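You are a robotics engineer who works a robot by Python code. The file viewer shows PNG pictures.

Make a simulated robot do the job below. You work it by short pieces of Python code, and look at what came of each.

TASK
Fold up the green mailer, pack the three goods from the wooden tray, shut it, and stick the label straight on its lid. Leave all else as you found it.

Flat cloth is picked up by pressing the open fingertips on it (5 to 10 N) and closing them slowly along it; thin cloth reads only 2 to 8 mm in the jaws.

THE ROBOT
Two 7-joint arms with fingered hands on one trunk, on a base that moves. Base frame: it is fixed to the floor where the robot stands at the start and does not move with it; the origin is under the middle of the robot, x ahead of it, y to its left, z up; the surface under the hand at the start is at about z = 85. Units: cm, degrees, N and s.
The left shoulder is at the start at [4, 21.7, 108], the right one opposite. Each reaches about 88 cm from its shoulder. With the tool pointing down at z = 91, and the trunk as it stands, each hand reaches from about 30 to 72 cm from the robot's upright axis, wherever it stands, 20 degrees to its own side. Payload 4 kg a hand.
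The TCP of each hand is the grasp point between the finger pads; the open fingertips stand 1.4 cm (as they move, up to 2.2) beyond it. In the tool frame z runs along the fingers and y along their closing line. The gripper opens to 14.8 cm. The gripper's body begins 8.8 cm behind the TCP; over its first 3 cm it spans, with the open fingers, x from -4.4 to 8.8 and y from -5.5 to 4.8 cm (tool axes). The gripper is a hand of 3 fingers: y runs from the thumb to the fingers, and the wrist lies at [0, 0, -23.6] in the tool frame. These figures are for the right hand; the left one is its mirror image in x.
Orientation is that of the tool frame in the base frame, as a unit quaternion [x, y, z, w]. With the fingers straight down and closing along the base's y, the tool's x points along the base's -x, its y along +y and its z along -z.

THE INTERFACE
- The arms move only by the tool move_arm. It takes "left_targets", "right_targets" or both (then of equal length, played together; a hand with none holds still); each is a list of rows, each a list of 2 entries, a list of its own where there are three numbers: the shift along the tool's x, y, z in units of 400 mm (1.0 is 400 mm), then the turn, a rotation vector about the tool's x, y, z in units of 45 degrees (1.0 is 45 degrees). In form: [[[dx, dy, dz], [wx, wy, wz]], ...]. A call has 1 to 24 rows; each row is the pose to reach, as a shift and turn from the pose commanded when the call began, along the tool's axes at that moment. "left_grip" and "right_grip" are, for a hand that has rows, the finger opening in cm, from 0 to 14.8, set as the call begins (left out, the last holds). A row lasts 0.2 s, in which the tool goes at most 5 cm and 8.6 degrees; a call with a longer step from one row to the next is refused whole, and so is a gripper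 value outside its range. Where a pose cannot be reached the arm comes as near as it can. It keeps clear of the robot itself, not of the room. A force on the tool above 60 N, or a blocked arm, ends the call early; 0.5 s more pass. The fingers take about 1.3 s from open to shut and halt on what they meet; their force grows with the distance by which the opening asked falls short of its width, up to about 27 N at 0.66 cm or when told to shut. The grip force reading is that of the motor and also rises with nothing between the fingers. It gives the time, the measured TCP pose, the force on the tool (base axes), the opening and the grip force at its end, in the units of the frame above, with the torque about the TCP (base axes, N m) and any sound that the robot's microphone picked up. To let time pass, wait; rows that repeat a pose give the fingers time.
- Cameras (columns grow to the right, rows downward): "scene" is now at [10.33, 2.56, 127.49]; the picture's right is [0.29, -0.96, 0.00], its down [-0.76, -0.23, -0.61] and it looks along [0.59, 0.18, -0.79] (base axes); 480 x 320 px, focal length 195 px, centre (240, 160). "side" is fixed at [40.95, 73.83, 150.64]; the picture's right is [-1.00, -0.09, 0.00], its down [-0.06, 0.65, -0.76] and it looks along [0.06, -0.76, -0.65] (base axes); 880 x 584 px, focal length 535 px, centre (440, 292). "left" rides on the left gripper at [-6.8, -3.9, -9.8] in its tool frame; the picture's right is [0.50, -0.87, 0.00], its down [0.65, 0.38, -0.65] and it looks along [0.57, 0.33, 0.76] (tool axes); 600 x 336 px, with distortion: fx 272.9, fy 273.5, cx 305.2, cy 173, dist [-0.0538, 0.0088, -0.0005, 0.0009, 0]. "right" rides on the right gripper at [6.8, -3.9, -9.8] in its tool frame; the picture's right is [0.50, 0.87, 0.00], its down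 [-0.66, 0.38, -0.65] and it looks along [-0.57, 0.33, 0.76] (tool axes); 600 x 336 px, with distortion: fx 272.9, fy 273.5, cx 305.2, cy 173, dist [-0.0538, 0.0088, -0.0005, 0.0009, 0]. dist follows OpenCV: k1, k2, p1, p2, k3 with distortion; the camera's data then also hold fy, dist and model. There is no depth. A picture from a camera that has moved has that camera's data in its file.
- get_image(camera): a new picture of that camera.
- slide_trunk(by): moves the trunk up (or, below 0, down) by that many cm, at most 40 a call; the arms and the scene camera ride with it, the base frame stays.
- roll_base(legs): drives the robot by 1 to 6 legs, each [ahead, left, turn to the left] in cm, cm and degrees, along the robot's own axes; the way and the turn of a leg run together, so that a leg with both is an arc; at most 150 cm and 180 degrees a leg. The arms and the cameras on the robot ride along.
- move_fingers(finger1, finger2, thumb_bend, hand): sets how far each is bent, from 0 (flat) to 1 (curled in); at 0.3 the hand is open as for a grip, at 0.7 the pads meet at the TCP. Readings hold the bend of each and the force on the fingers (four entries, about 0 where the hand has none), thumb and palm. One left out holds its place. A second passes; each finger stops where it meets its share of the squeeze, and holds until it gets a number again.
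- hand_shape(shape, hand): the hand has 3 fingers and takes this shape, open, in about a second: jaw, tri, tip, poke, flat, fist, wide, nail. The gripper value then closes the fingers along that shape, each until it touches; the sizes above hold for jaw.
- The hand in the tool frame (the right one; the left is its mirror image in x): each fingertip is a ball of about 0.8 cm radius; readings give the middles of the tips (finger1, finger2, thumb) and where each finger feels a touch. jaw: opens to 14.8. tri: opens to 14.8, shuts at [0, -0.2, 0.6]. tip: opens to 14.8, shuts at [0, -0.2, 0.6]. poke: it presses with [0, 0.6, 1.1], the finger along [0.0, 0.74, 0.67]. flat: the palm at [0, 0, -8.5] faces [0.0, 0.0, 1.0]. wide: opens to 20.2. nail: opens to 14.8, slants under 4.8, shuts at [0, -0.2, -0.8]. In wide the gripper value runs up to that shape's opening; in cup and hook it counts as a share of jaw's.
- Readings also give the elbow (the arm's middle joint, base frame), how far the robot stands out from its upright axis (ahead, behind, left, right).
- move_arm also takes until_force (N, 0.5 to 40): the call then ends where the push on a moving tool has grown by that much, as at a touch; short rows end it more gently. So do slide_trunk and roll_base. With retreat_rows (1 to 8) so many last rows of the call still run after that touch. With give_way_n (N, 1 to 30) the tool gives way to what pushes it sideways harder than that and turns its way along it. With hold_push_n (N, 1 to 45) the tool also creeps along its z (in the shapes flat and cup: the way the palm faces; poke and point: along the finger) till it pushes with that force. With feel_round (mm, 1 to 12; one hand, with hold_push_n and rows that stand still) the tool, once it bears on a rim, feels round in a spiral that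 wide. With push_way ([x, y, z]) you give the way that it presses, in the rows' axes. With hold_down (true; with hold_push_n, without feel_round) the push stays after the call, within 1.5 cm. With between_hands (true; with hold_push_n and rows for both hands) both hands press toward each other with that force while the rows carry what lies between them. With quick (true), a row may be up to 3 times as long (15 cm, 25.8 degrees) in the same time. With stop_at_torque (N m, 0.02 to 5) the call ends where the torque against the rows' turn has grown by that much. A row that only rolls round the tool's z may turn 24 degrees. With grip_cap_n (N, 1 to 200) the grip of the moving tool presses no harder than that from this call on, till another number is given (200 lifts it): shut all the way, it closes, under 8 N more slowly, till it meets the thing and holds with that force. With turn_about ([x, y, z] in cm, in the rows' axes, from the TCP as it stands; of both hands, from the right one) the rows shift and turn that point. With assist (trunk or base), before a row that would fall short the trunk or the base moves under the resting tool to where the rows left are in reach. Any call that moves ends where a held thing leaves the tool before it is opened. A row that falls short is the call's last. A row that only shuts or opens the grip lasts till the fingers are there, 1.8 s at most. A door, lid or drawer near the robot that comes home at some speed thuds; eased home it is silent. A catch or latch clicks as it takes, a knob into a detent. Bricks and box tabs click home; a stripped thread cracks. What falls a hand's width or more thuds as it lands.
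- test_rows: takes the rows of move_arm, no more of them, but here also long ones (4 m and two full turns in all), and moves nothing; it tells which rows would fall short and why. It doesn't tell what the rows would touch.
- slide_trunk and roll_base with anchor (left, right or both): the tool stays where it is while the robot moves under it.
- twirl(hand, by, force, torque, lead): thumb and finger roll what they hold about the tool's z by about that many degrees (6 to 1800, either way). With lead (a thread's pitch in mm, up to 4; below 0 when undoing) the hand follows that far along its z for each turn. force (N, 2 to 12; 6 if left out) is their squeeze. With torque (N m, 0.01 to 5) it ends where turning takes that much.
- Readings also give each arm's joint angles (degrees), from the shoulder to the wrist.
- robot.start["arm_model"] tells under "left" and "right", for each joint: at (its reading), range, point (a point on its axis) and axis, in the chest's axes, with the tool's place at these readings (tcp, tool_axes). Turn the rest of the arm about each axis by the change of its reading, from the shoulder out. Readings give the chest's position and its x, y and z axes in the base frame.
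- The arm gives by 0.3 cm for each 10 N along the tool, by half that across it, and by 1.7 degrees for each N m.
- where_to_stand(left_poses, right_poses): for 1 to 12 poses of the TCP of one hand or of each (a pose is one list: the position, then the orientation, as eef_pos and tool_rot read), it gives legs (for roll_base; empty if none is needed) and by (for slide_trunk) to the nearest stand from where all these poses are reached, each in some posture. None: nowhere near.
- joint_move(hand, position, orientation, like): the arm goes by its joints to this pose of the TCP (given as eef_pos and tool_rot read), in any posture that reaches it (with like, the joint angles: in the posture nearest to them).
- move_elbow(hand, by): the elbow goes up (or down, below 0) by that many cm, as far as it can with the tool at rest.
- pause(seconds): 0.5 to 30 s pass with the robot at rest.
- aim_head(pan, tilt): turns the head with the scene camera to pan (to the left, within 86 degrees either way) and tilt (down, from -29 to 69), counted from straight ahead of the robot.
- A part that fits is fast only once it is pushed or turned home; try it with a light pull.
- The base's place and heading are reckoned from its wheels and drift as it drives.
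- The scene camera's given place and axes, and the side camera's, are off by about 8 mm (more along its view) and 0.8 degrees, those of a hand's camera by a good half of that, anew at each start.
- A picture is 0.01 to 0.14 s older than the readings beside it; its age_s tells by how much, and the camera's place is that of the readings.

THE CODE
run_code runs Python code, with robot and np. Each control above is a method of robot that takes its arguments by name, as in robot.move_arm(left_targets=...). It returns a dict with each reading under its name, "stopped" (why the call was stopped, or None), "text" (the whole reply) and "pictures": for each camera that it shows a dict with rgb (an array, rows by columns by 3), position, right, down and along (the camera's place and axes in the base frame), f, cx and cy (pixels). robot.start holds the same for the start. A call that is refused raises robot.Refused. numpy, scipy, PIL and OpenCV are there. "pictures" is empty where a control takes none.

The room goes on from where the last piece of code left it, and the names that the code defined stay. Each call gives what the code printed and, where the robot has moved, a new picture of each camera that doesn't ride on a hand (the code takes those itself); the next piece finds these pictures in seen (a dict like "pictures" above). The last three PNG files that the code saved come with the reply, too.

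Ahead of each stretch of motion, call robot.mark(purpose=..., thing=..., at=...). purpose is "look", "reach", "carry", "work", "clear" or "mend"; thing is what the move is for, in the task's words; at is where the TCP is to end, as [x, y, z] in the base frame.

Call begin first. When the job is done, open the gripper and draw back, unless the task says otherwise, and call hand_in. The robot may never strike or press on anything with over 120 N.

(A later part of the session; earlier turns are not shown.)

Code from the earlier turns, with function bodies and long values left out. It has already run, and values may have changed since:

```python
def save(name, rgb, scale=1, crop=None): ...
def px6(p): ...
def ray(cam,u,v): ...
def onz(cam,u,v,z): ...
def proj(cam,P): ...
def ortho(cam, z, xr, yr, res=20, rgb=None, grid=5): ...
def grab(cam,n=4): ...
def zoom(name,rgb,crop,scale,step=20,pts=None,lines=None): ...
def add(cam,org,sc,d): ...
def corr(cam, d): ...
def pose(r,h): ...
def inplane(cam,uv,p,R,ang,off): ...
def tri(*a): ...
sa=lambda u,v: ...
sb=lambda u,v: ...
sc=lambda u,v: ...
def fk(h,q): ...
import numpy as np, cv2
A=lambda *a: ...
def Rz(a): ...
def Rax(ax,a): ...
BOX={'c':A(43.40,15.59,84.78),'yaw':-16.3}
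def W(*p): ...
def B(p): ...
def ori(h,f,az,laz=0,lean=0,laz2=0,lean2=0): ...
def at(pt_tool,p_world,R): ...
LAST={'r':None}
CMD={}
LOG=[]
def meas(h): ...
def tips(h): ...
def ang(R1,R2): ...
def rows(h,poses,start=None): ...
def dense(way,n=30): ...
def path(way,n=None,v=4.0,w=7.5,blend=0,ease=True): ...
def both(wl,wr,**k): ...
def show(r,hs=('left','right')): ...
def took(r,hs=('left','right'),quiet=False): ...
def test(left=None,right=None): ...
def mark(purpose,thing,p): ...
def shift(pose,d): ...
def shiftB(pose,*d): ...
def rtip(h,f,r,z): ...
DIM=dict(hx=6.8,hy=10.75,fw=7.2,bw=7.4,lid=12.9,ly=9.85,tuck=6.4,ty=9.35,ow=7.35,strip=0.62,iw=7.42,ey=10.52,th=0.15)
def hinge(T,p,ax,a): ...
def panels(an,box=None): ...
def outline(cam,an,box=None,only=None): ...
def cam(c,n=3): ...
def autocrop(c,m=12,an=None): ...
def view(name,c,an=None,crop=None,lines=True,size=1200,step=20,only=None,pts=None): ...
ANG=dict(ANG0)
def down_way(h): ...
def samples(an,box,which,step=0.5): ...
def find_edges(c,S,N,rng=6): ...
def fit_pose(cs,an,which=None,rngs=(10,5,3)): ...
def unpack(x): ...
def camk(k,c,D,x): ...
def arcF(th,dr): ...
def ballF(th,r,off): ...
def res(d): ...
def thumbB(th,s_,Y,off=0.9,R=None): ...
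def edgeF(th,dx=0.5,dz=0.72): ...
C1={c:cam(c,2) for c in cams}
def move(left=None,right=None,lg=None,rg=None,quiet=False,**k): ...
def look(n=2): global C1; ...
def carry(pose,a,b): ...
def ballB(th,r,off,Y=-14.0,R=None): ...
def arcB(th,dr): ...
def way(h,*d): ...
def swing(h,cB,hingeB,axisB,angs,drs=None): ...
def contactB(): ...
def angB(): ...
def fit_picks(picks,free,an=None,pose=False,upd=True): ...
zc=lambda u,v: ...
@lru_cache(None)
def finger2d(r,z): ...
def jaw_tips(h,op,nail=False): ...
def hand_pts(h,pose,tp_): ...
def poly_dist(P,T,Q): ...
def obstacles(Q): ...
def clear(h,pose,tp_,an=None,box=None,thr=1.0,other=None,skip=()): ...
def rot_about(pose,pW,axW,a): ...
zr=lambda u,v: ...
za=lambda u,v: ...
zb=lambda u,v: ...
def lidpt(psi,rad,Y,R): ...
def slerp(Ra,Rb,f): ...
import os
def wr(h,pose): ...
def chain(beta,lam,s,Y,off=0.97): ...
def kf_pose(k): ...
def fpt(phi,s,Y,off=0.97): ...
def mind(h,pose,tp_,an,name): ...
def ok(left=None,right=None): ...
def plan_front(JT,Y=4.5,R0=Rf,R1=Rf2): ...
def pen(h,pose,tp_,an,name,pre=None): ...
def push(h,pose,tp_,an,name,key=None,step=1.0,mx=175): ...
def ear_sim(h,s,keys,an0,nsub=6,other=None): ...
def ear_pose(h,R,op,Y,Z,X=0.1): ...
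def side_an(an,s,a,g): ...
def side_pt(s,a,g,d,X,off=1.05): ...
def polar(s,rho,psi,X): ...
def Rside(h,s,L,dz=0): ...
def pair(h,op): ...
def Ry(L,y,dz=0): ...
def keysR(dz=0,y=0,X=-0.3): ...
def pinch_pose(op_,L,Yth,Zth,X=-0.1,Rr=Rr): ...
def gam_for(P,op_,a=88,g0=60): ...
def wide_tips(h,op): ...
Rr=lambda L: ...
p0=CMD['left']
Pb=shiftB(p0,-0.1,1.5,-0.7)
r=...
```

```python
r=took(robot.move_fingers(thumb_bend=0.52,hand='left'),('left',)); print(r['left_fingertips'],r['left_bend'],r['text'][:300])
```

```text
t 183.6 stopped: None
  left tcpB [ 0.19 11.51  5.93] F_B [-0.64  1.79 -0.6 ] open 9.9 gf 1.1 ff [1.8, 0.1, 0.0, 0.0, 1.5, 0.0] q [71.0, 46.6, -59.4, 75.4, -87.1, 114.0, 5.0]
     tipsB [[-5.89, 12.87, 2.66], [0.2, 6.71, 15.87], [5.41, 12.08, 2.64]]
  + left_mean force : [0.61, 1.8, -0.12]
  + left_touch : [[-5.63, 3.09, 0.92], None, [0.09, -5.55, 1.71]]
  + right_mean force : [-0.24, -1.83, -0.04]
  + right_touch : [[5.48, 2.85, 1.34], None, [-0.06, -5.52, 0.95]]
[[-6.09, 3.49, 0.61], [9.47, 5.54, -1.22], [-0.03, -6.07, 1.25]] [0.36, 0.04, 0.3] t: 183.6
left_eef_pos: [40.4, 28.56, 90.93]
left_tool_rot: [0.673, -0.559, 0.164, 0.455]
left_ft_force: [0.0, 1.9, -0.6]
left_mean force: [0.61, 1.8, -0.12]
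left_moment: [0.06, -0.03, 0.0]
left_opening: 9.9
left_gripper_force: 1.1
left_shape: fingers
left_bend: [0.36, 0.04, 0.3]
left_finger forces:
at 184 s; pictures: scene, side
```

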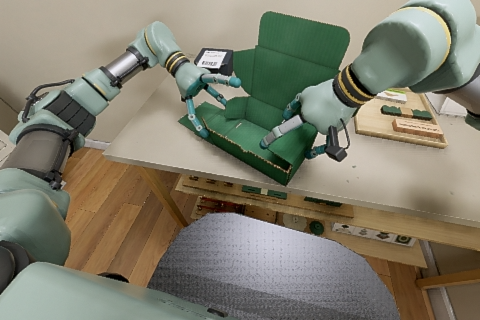

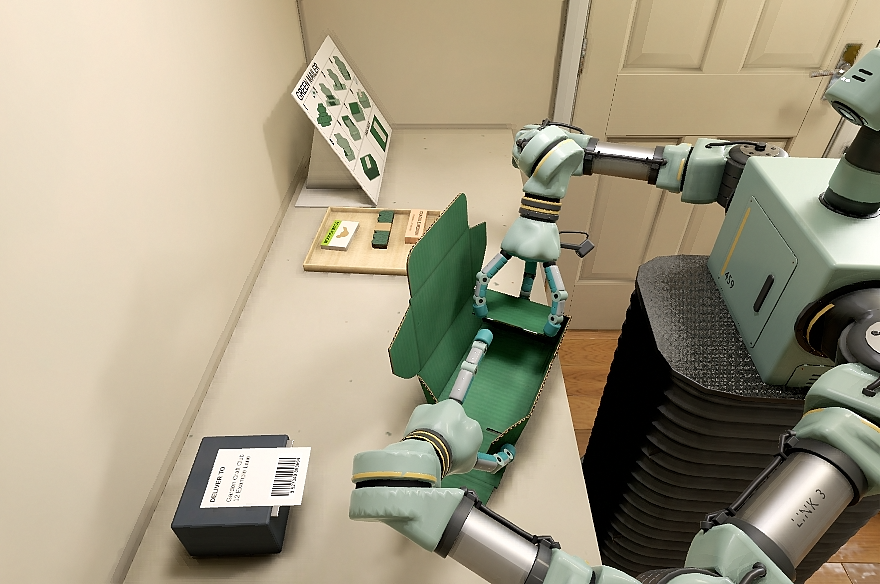

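```python
r=took(robot.move_fingers(finger1=0.54,hand='left')); print(r['left_fingertips'],r['left_bend'])
look(1); view('left.png',C1['left'],lines=False); view('side.png',C1['side'],crop=(380,200,620,520),lines=False)
```

```text
t 184.7 stopped: None
  left tcpB [ 0.19 11.51  5.93] F_B [-0.03  1.26 -0.3 ] open 8.24 gf 1.8 ff [1.7, 0.0, 0.0, 0.0, 1.3, 0.0] q [71.0, 46.6, -59.4, 75.4, -87.1, 114.1, 4.9]
     tipsB [[-5.23, 12.53, 2.95], [0.2, 6.71, 15.87], [4.41, 11.53, 3.01]]
  right tcpB [-0.07 -7.5   8.78] F_B [ 0.59 -2.55  0.3 ] open 10.36 gf 0.5 ff [0.2, 0.1, 0.1, 0.0, 2.1, 0.0] q [84.5, 24.9, -65.3, 118.4, -126.3, 104.3, 163.7]
     tipsB [[-5.79, -4.84, 9.57], [4.48, -4.39, 9.63], [0.45, -12.7, 5.51]]
  + left_mean force : [0.45, 2.28, 0.15]
  + left_touch : [[-4.91, 2.87, 1.12], None, [0.25, -4.56, 1.97]]
  + right_mean force : [-0.55, -1.82, 0.17]
  + right_touch : [[5.51, 2.89, 1.38], None, [-0.05, -5.52, 0.93]]
[[-5.38, 3.13, 0.74], [9.47, 5.54, -1.22], [-0.01, -4.9, 1.52]] [0.4, 0.04, 0.31]
left.png crop (0, 0, 600, 336) scale 2
side.png crop (380, 200, 620, 520) scale 3
at 185 s; pictures: scene, side, left.png, side.png
```

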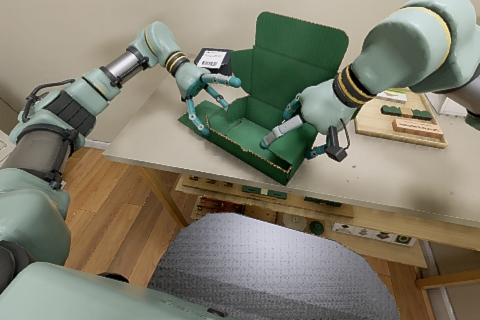

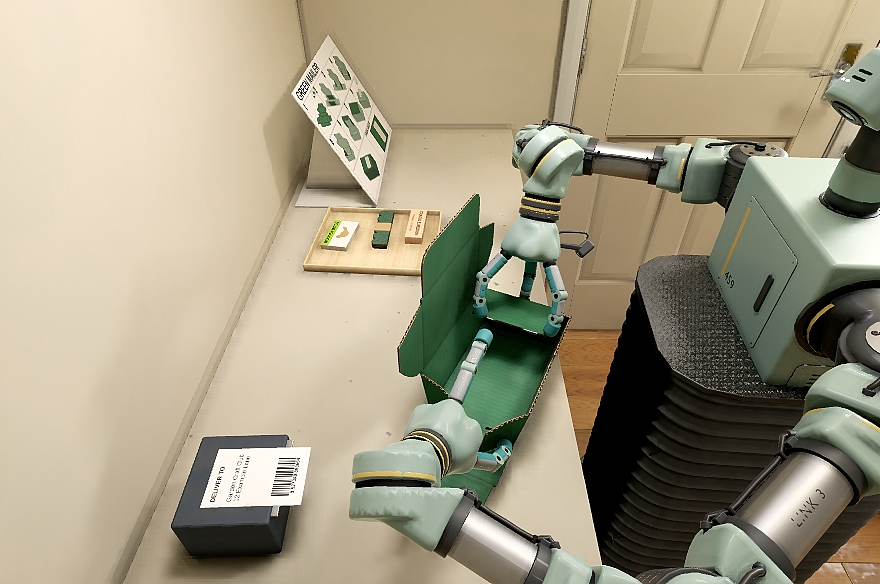

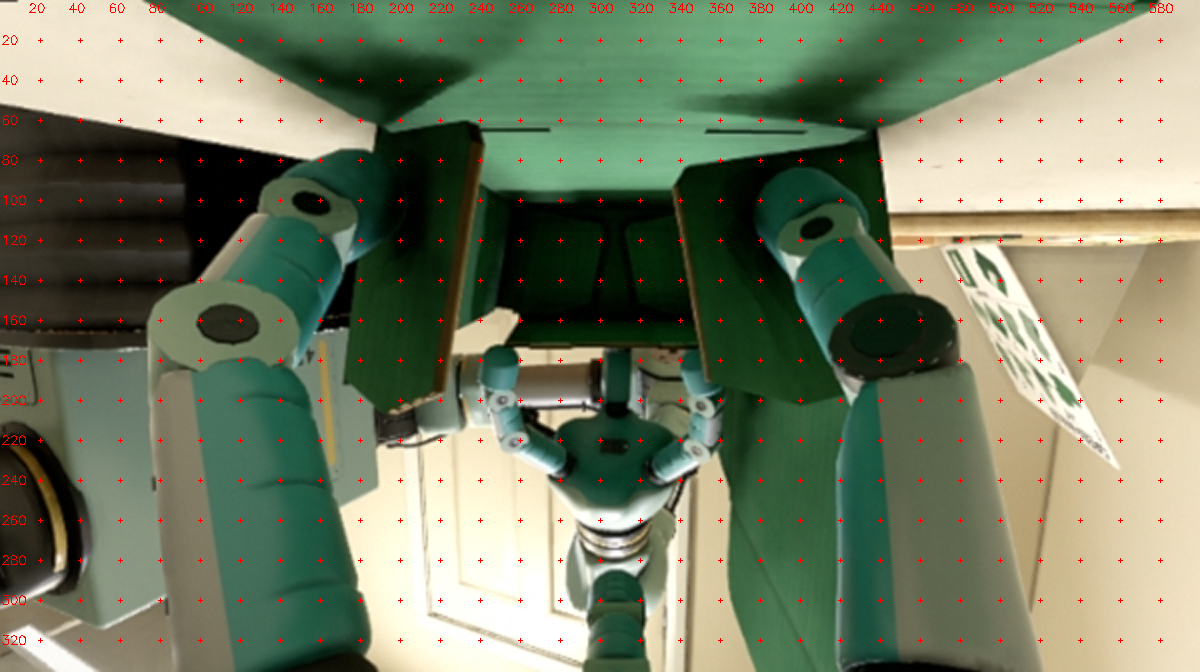

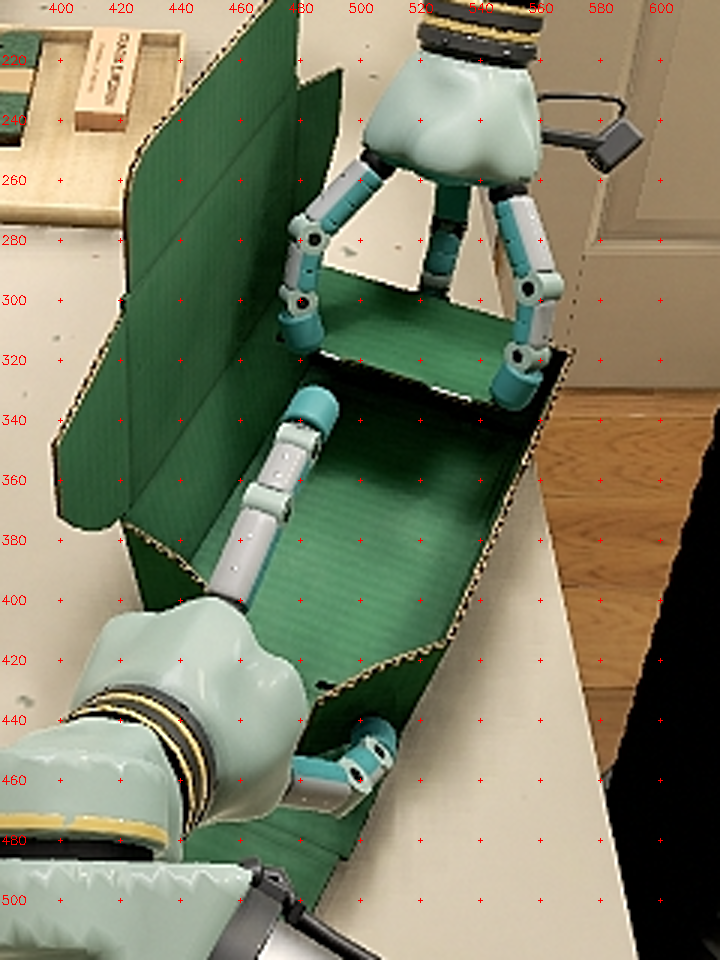

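```python
for i in range(3):
    r=took(robot.pause(seconds=0.7),quiet=True); print(r['t'],r['left_bend'],r['left_finger forces'],B(tips('left')).round(1).tolist())
    if i and np.abs(np.array(r['left_fingertips'])-prev).max()<0.2: break
    prev=np.array(r['left_fingertips'])
show(r)
look(2); view('left.png',C1['left'],lines=False); view('side.png',C1['side'],crop=(380,200,620,520),lines=False); view('right.png',C1['right'],lines=False)
```

```text
185.7 [0.4, 0.04, 0.31] [1.7, 0.1, 0.0, 0.1, 1.3, 0.0] [[-5.2, 12.5, 3.0], [0.2, 6.7, 15.9], [4.2, 11.4, 3.1]]
186.4 [0.4, 0.04, 0.31] [1.7, 0.0, 0.1, 0.0, 1.2, 0.1] [[-5.2, 12.5, 3.0], [0.2, 6.7, 15.9], [4.2, 11.4, 3.1]]
t 186.4 stopped: None
  left tcpB [ 0.2  11.51  5.93] F_B [ 0.25  1.68 -0.6 ] open 8.01 gf 1.4 ff [1.7, 0.0, 0.1, 0.0, 1.2, 0.1] q [71.0, 46.6, -59.4, 75.4, -87.1, 114.1, 4.9]
     tipsB [[-5.22, 12.54, 2.95], [0.21, 6.71, 15.87], [4.22, 11.45, 3.09]]
  right tcpB [-0.07 -7.5   8.77] F_B [ 0.22 -3.    0.4 ] open 10.36 gf 0.6 ff [0.4, 0.1, 0.0, 0.1, 2.0, 0.1] q [84.5, 24.8, -65.3, 118.4, -126.3, 104.3, 163.7]
     tipsB [[-5.79, -4.84, 9.56], [4.48, -4.39, 9.62], [0.45, -12.7, 5.5]]
  + left_mean force : [0.6, 1.95, 0.04]
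  + left_touch : [[-4.89, 2.8, 1.06], None, [0.2, -4.3, 2.04]]
  + right_mean force : [-0.55, -1.91, -0.03]
  + right_touch : [[5.49, 2.92, 1.28], None, [-0.12, -5.54, 0.96]]
left.png crop (0, 0, 600, 336) scale 2
side.png crop (380, 200, 620, 520) scale 3
right.png crop (0, 0, 600, 336) scale 2
at 186 s; pictures: scene, side, left.png, side.png, right.png
```

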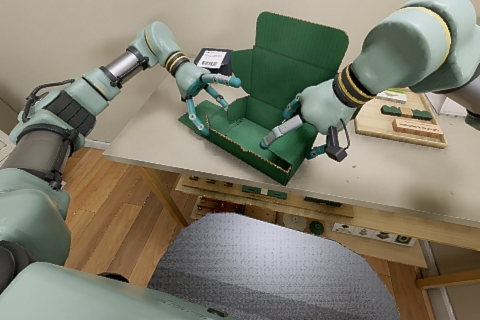

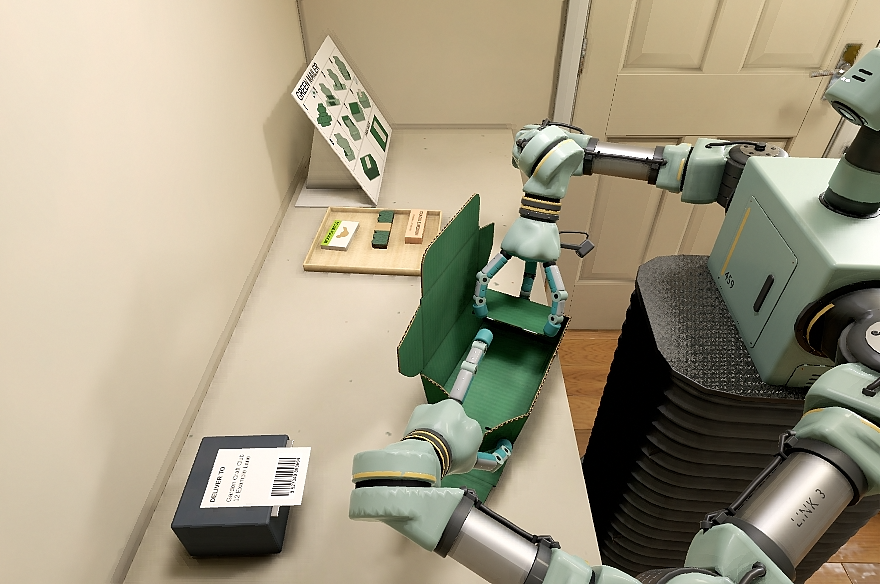

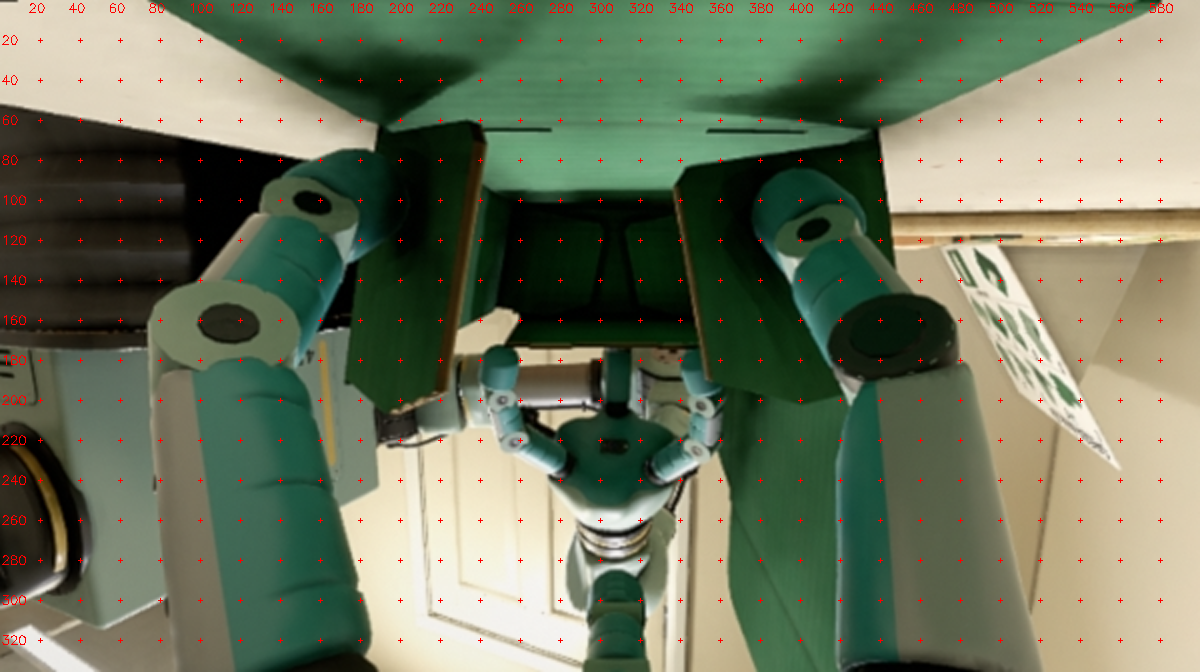

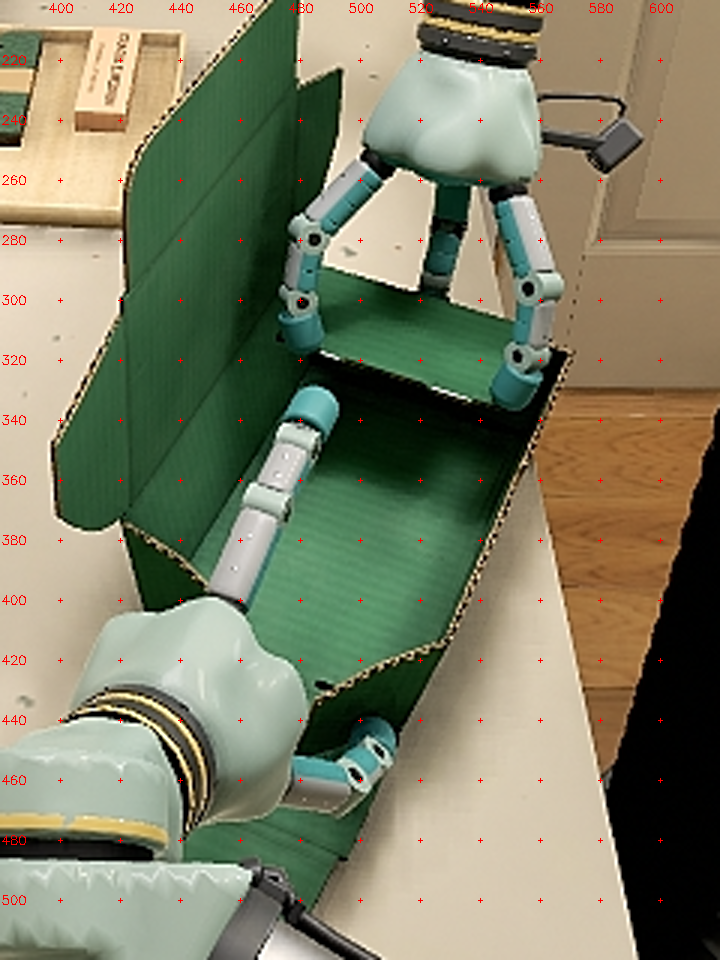

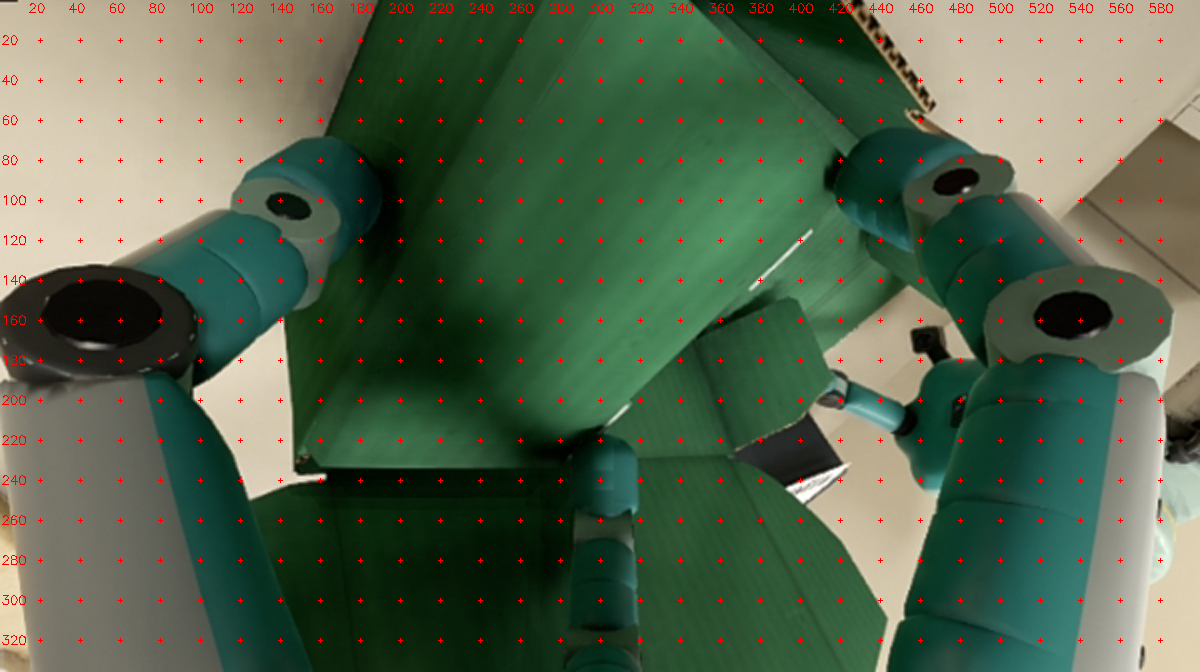

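```python
ANG.update(eFL=52,eBL=62,F=80,Bk=81)
fit_picks([('left','base',3,(189,63)),('left','base',2,(440,65)),('left','eFL',2,(240,66)),('left','eFL',3,(221,194)),('left','eFL',4,(192,206)),('left','eFL',5,(173,191)),('left','eBL',2,(339,88)),('left','eBL',3,(353,189)),('left','eBL',4,(401,201)),
 ('side','lid',2,(480,229)),('side','lid',1,(421,299)),('side','Bk',1,(420,373)),('side','eFR',5,(570,317)),('side','eFL',5,(529,415)),('side','dL',5,(397,347)),('right','Bk',2,(150,237)),('right','Bk',1,(366,227))],['F','Bk','eFL','eBL','lid'],pose=True)
fit_picks([('right','iR',2,(300,233)),('side','oR',2,(488,289))],['oR','iR'])
print(B(tips('left')),B(tips('right')))
view('left.png',C1['left']); view('right.png',C1['right']); view('side.png',C1['side'],crop=(380,200,620,520))
```

```text
{'F': np.float64(78.4), 'Bk': np.float64(78.2), 'eFL': np.float64(38.9), 'eBL': np.float64(72.3), 'lid': np.float64(11.7)} {'c': array([36.3 , 16.56, 85.  ]), 'yaw': np.float64(-21.163973013804547)} [ -1.6 -11.1   0.9  -9.7   1.4  -5.5  -1.2  -8.5   0.9  -7.3  -2.4 -13.5  -0.8  -0.3   2.4  -6.6  -0.1  -6.2  -0.5  -3.4  -0.6   2.5   0.2   0.3   1.7   1.7
   0.6   0.4   0.9   2.4  -4.7   1.5  -2.3  -0.7]
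{'oR': np.float64(101.0), 'iR': np.float64(26.6)}  [-0.8  0.2 -5.3  5.2]
[[-5.95 13.55  2.95]
 [-0.37  7.87 15.87]
 [ 3.52 12.72  3.09]] [[ -6.05  -3.84   9.56]
 [  4.21  -3.11   9.62]
 [  0.41 -11.52   5.5 ]]
left.png crop (0, 0, 600, 336) scale 2
right.png crop (0, 0, 600, 336) scale 2
side.png crop (380, 200, 620, 520) scale 3
at 186 s; pictures: left.png, right.png, side.png
```

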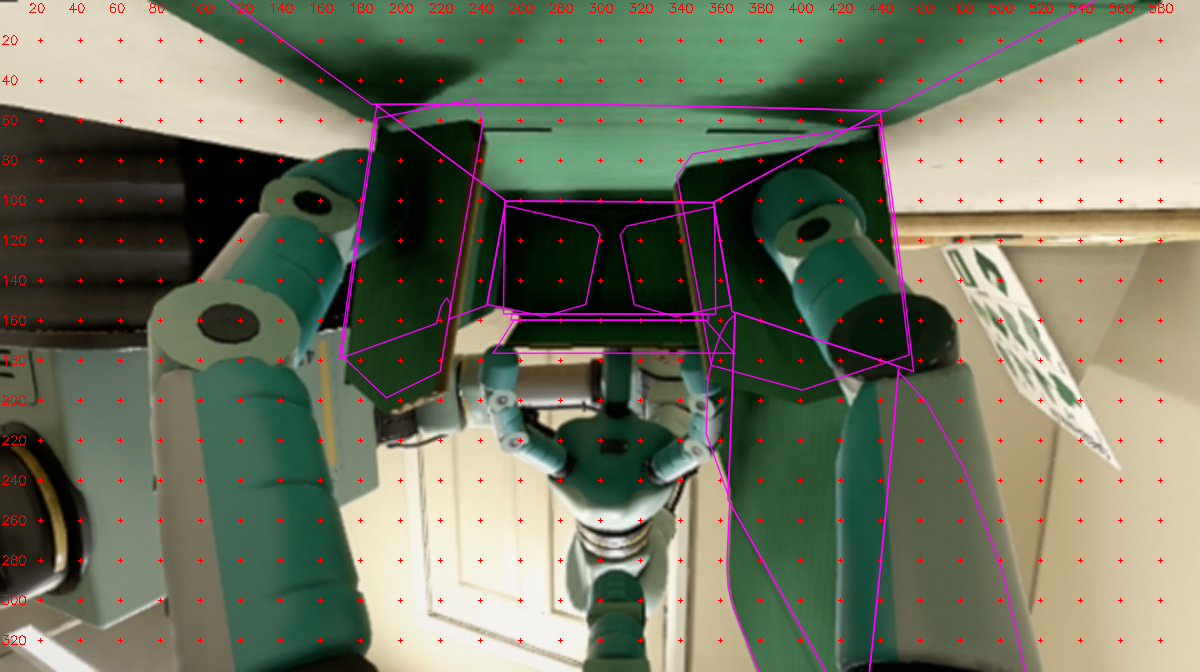

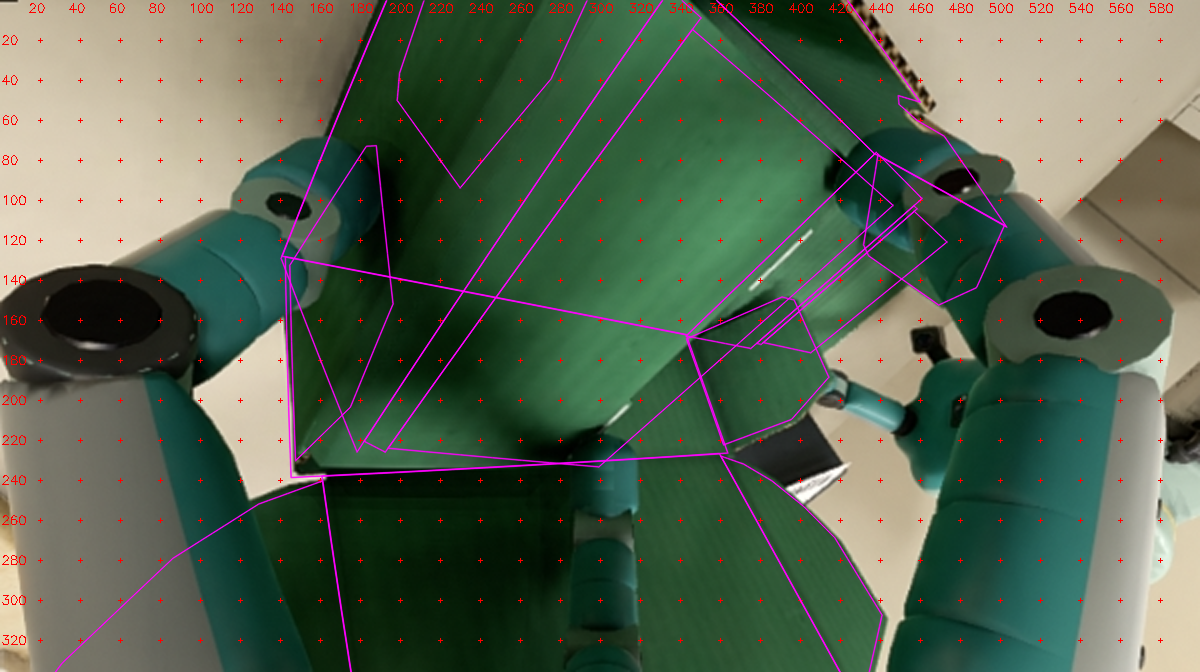

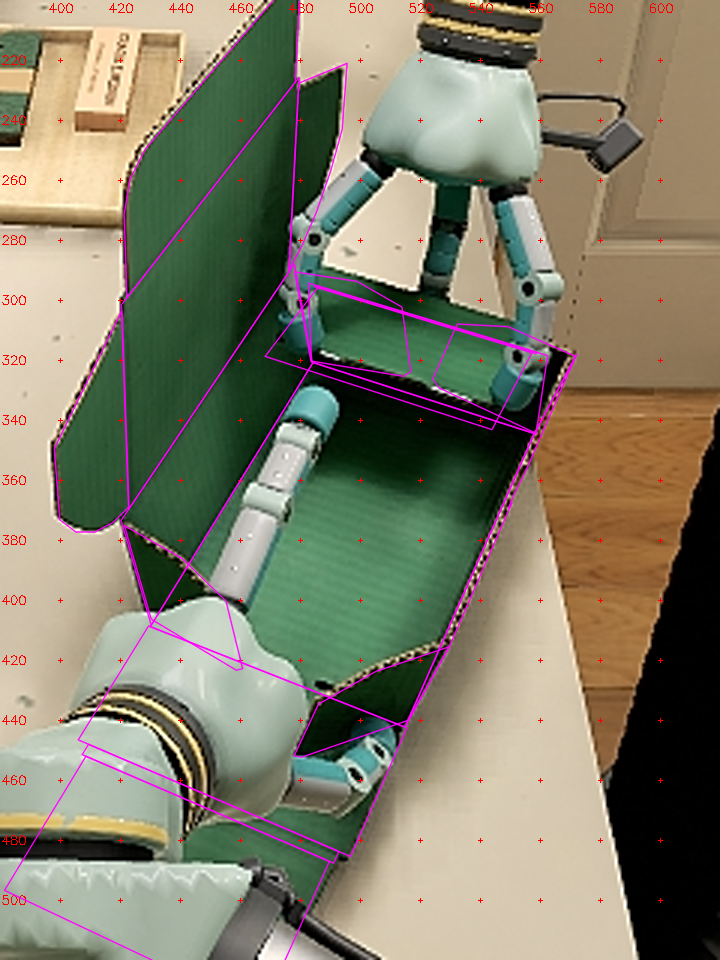

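```python
import subprocess,linecache
print(os.listdir('/workdir/runs/start0')[:60])
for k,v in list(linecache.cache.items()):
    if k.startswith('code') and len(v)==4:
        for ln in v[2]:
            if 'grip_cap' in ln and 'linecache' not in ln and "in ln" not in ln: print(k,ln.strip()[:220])
print([ (l['t'],k,l[k]) for l in LOG for k in l if 'cap' in k][:5])
ANG.update(side_an(ANG,-1,89,85))
```

```text
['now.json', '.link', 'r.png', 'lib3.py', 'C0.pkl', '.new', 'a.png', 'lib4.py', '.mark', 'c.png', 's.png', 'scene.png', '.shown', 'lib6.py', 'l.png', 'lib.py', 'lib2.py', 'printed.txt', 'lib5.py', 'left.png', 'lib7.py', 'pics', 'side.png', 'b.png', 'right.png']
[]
at 186 s; pictures: none, as the robot has not moved
```

```python
CMD['right']=meas('right'); CMD['left']=meas('left')
tt=np.array(LAST['r']['right_fingertips'])
Pk=at(tt[2],W(0.35,-11.55,4.7),Ry(34,0,1)); print([B(Pk[0]+Pk[1]@t).round(1) for t in tt],ok(right=[Pk]))
Pl=shiftB(CMD['left'],0.5,0.2,-0.7)
r=move(left=path([CMD['left'],Pl],n=3),right=path([CMD['right'],Pk],n=3))
r=took(robot.move_fingers(finger1=0.56,hand='left')); print(r['left_fingertips'],r['left_bend'])
look(1); view('left.png',C1['left'],lines=False); view('right.png',C1['right'],lines=False)
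```

```text
[array([-5.3, -3.8,  9.8]), array([ 5. , -4.1,  9.7]), array([  0.3, -11.5,   4.7])] OK
t 187.5 stopped: None
  left tcpB [-0.05 12.92  5.12] F_B [ 0.45  2.43 -1.1 ] open 6.81 gf 1.7 ff [1.9, 0.1, 0.0, 0.0, 1.0, 0.0] q [71.1, 45.7, -60.3, 73.1, -87.7, 114.7, 3.0]
     tipsB [[-5.01, 13.63, 2.28], [0.09, 8.1, 15.05], [3.28, 12.77, 2.68]]
  right tcpB [ 0.18 -6.74  8.67] F_B [-0.69 -1.55  2.7 ] open 10.39 gf 0.1 ff [0.1, 1.7, 0.0, 0.0, 3.5, 0.1] q [79.4, 28.2, -61.3, 123.0, -129.5, 100.4, 170.1]
     tipsB [[-5.36, -3.96, 9.86], [4.9, -3.83, 9.85], [0.31, -11.36, 4.82]]
  + left_touch : [[-4.48, 2.52, 1.13], None, [0.21, -3.46, 2.1]]
  + right_touch : [None, [-5.16, 2.75, 1.25], [-0.07, -5.46, 0.88]]
  + left joints allow a turn about the tool's z of : [170.0, -170.0]
  + right joints allow a turn about the tool's z of : [30.0, -360.0]
   left err [-0.05  0.05 -0.11] 0.2 elbow [20.66, 55.37, 98.86]
   right err [-0.06  0.01  0.11] 0.3 elbow [27.33, -27.28, 101.62]
t 189.1 stopped: None
  left tcpB [-0.05 12.9   5.14] F_B [0.69 3.48 0.3 ] open 5.13 gf 1.7 ff [1.6, 0.0, 0.0, 0.0, 0.7, 0.0] q [71.1, 45.8, -60.3, 73.2, -87.6, 114.7, 3.0]
     tipsB [[-3.87, 13.38, 2.76], [0.08, 8.09, 15.07], [2.85, 12.7, 2.95]]
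  right tcpB [ 0.19 -6.78  8.64] F_B [ 0.29 -2.14  3.3 ] open 10.26 gf 1.7 ff [0.0, 2.1, 0.1, 0.1, 3.4, 0.0] q [79.4, 28.2, -61.3, 123.1, -129.5, 100.5, 170.3]
     tipsB [[-5.19, -4.0, 9.79], [5.13, -3.91, 9.86], [0.28, -11.41, 4.8]]
  + left_mean force : [0.49, 2.83, -0.01]
  + left_touch : [[-3.4, 1.9, 1.22], None, [0.31, -3.13, 2.09]]
  + right_mean force : [-0.39, -2.68, 2.38]
  + right_touch : [None, [-5.27, 2.68, 1.44], [-0.13, -5.51, 0.87]]
[[-3.93, 2.11, 0.8], [9.47, 5.54, -1.22], [-0.01, -3.37, 1.38]] [0.5, 0.04, 0.67]
left.png crop (0, 0, 600, 336) scale 2
right.png crop (0, 0, 600, 336) scale 2
at 189 s; pictures: scene, side, left.png, right.png
```

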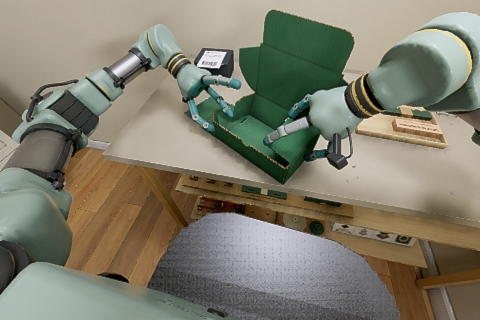

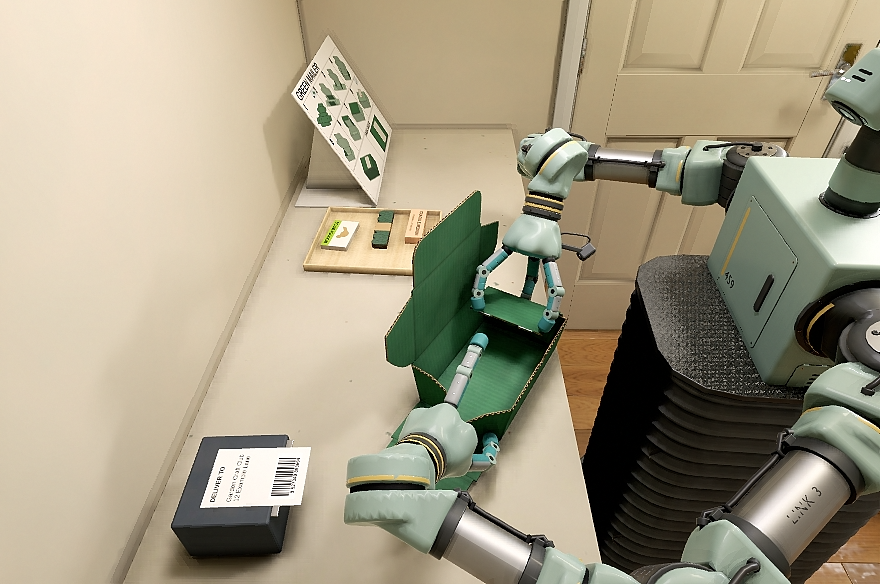

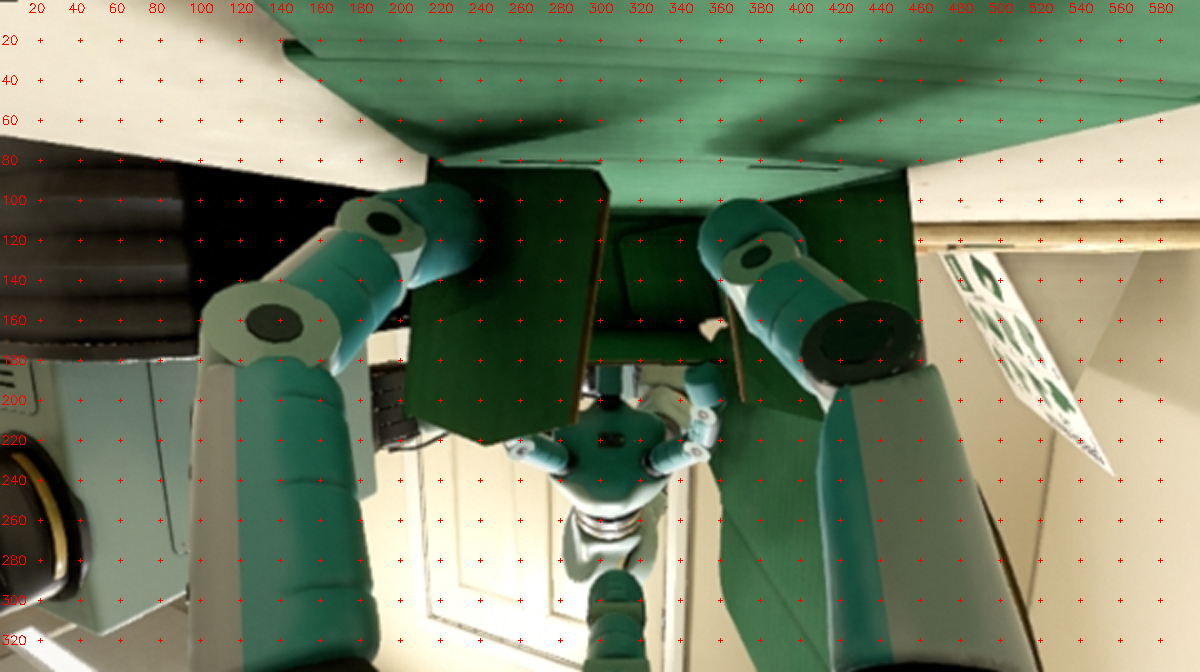

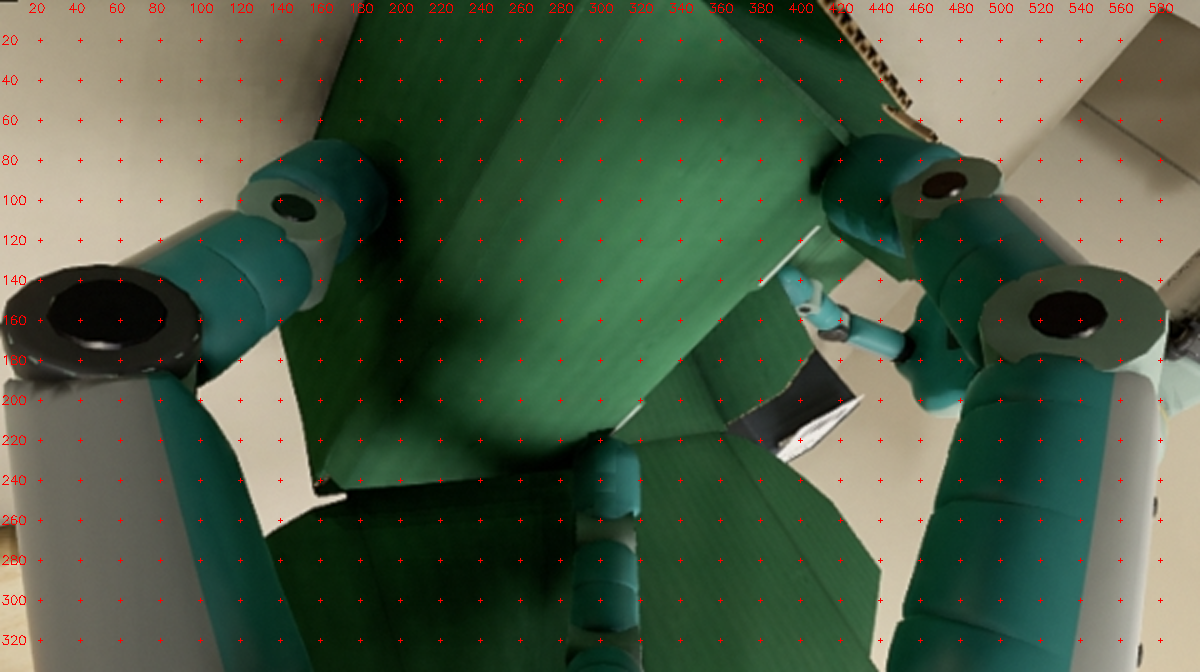

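```python
src='''
_panels0=panels
def panels(an,box=None):
    out=_panels0(an,box); b=box or BOX; ro=an.get('roll',0)
    if not ro: return out
    ax=Rz(b['yaw'])@A(1,0,0); p=b['c']+Rz(b['yaw'])@A(0,-np.sign(ro)*DIM['hy'],0); R=Rax(ax,ro); M=np.eye(4); M[:3,:3]=R; M[:3,3]=p-R@p
    return {n:((P-p)@R.T+p,M@T) for n,(P,T) in out.items()}
'''
if '_panels0' not in globals(): exec(src); open('/workdir/runs/start0/lib7.py','a').write(src)
look(2); view('side.png',C1['side'],crop=(370,180,620,520),lines=False); view('scene.png',C1['scene'],crop=(170,0,380,200),lines=False,step=10)
```

```text
side.png crop (370, 180, 620, 520) scale 3
scene.png crop (170, 0, 380, 200) scale 5
at 189 s; pictures: side.png, scene.png
```

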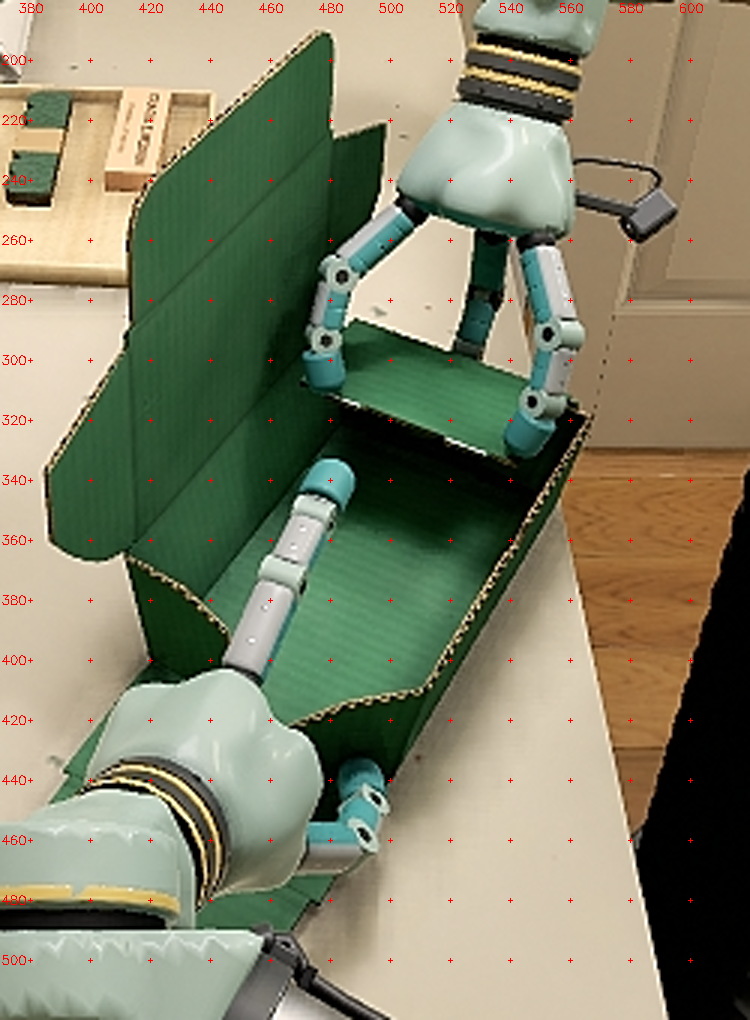

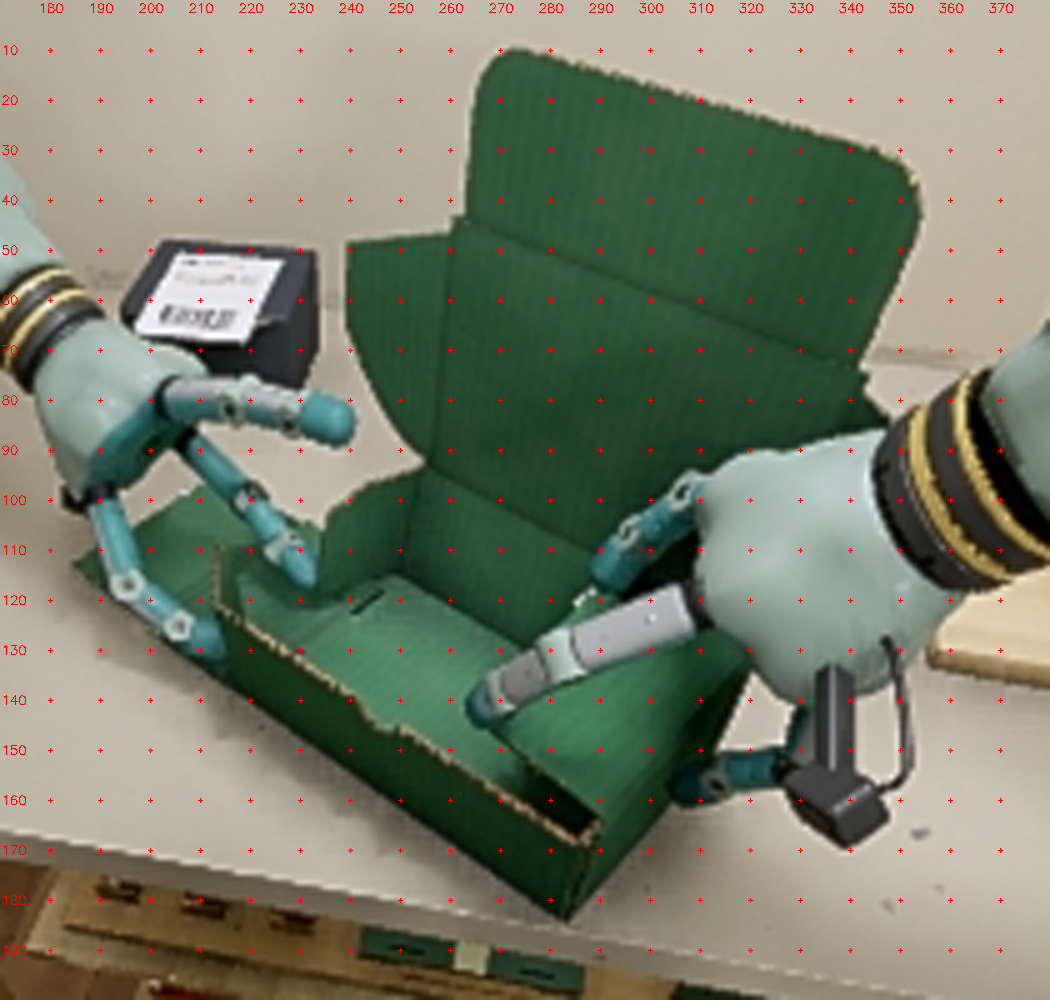

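```python
ANG.update(roll=2.0,eFL=55,eBL=60)
fit_picks([('left','base',3,(214,79)),('left','base',2,(453,84)),('left','eFL',2,(303,88)),('left','eFL',3,(288,211)),('left','eFL',4,(243,222)),('left','eFL',5,(203,207)),('left','eBL',3,(372,200)),
 ('side','lid',2,(481.5,225)),('side','lid',1,(413,293)),('side','Bk',1,(412,365)),('side','eFR',5,(566,318)),('side','eFL',5,(513,410)),('side','dL',5,(385.5,337)),('right','Bk',2,(159,247)),('right','Bk',1,(362,217)),
 ('scene','lid',1,(260.5,43.5)),('scene','lid',2,(343.5,74.5)),('scene','base',0,(283,184)),('scene','iL',3,(184.5,114)),('scene','Bk',1,(255,93))],['F','Bk','eFL','eBL','lid','roll'],pose=True)
fit_picks([('side','iR',2,(471,307)),('side','oR',2,(488,286.5)),('right','oR',2,(165,236))],['oR','iR'])
print(B(tips('left')),B(tips('right')))
view('left.png',C1['left']); view('right.png',C1['right']); view('side.png',C1['side'],crop=(380,200,620,520))
```

```text
{'F': np.float64(82.8), 'Bk': np.float64(78.5), 'eFL': np.float64(43.1), 'eBL': np.float64(79.0), 'lid': np.float64(11.6), 'roll': np.float64(1.4)} {'c': array([37.28, 16.42, 85.  ]), 'yaw': np.float64(-25.888487273029845)} [-1.3 -5.2  2.3 -2.6 -0.5  3.7 -0.6 -0.8  2.4  0.2  0.2 -6.4 -0.1  0.4  0.3 -2.4 -0.3 -2.4 -0.5 -1.3  0.7  1.8 -1.4 -0.1  0.7 -1.5 -0.3  2.3  1.7 -1.5 -0.3
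  0.1 -0.5  0.6 -1.2  0.1  0.2 -1.1 -1.  -0.5]
{'oR': np.float64(89.9), 'iR': np.float64(39.1)}  [-1.5 -0.1 -1.3  0.6 -0.2  3.7]
[[-5.91 12.72  2.76]
 [-1.53  7.77 15.07]
 [ 0.85 12.6   2.95]] [[ -5.79  -4.71   9.79]
 [  4.49  -3.77   9.86]
 [  0.28 -11.64   4.8 ]]
left.png crop (0, 0, 600, 336) scale 2
right.png crop (0, 0, 600, 336) scale 2
side.png crop (380, 200, 620, 520) scale 3
at 189 s; pictures: left.png, right.png, side.png
```

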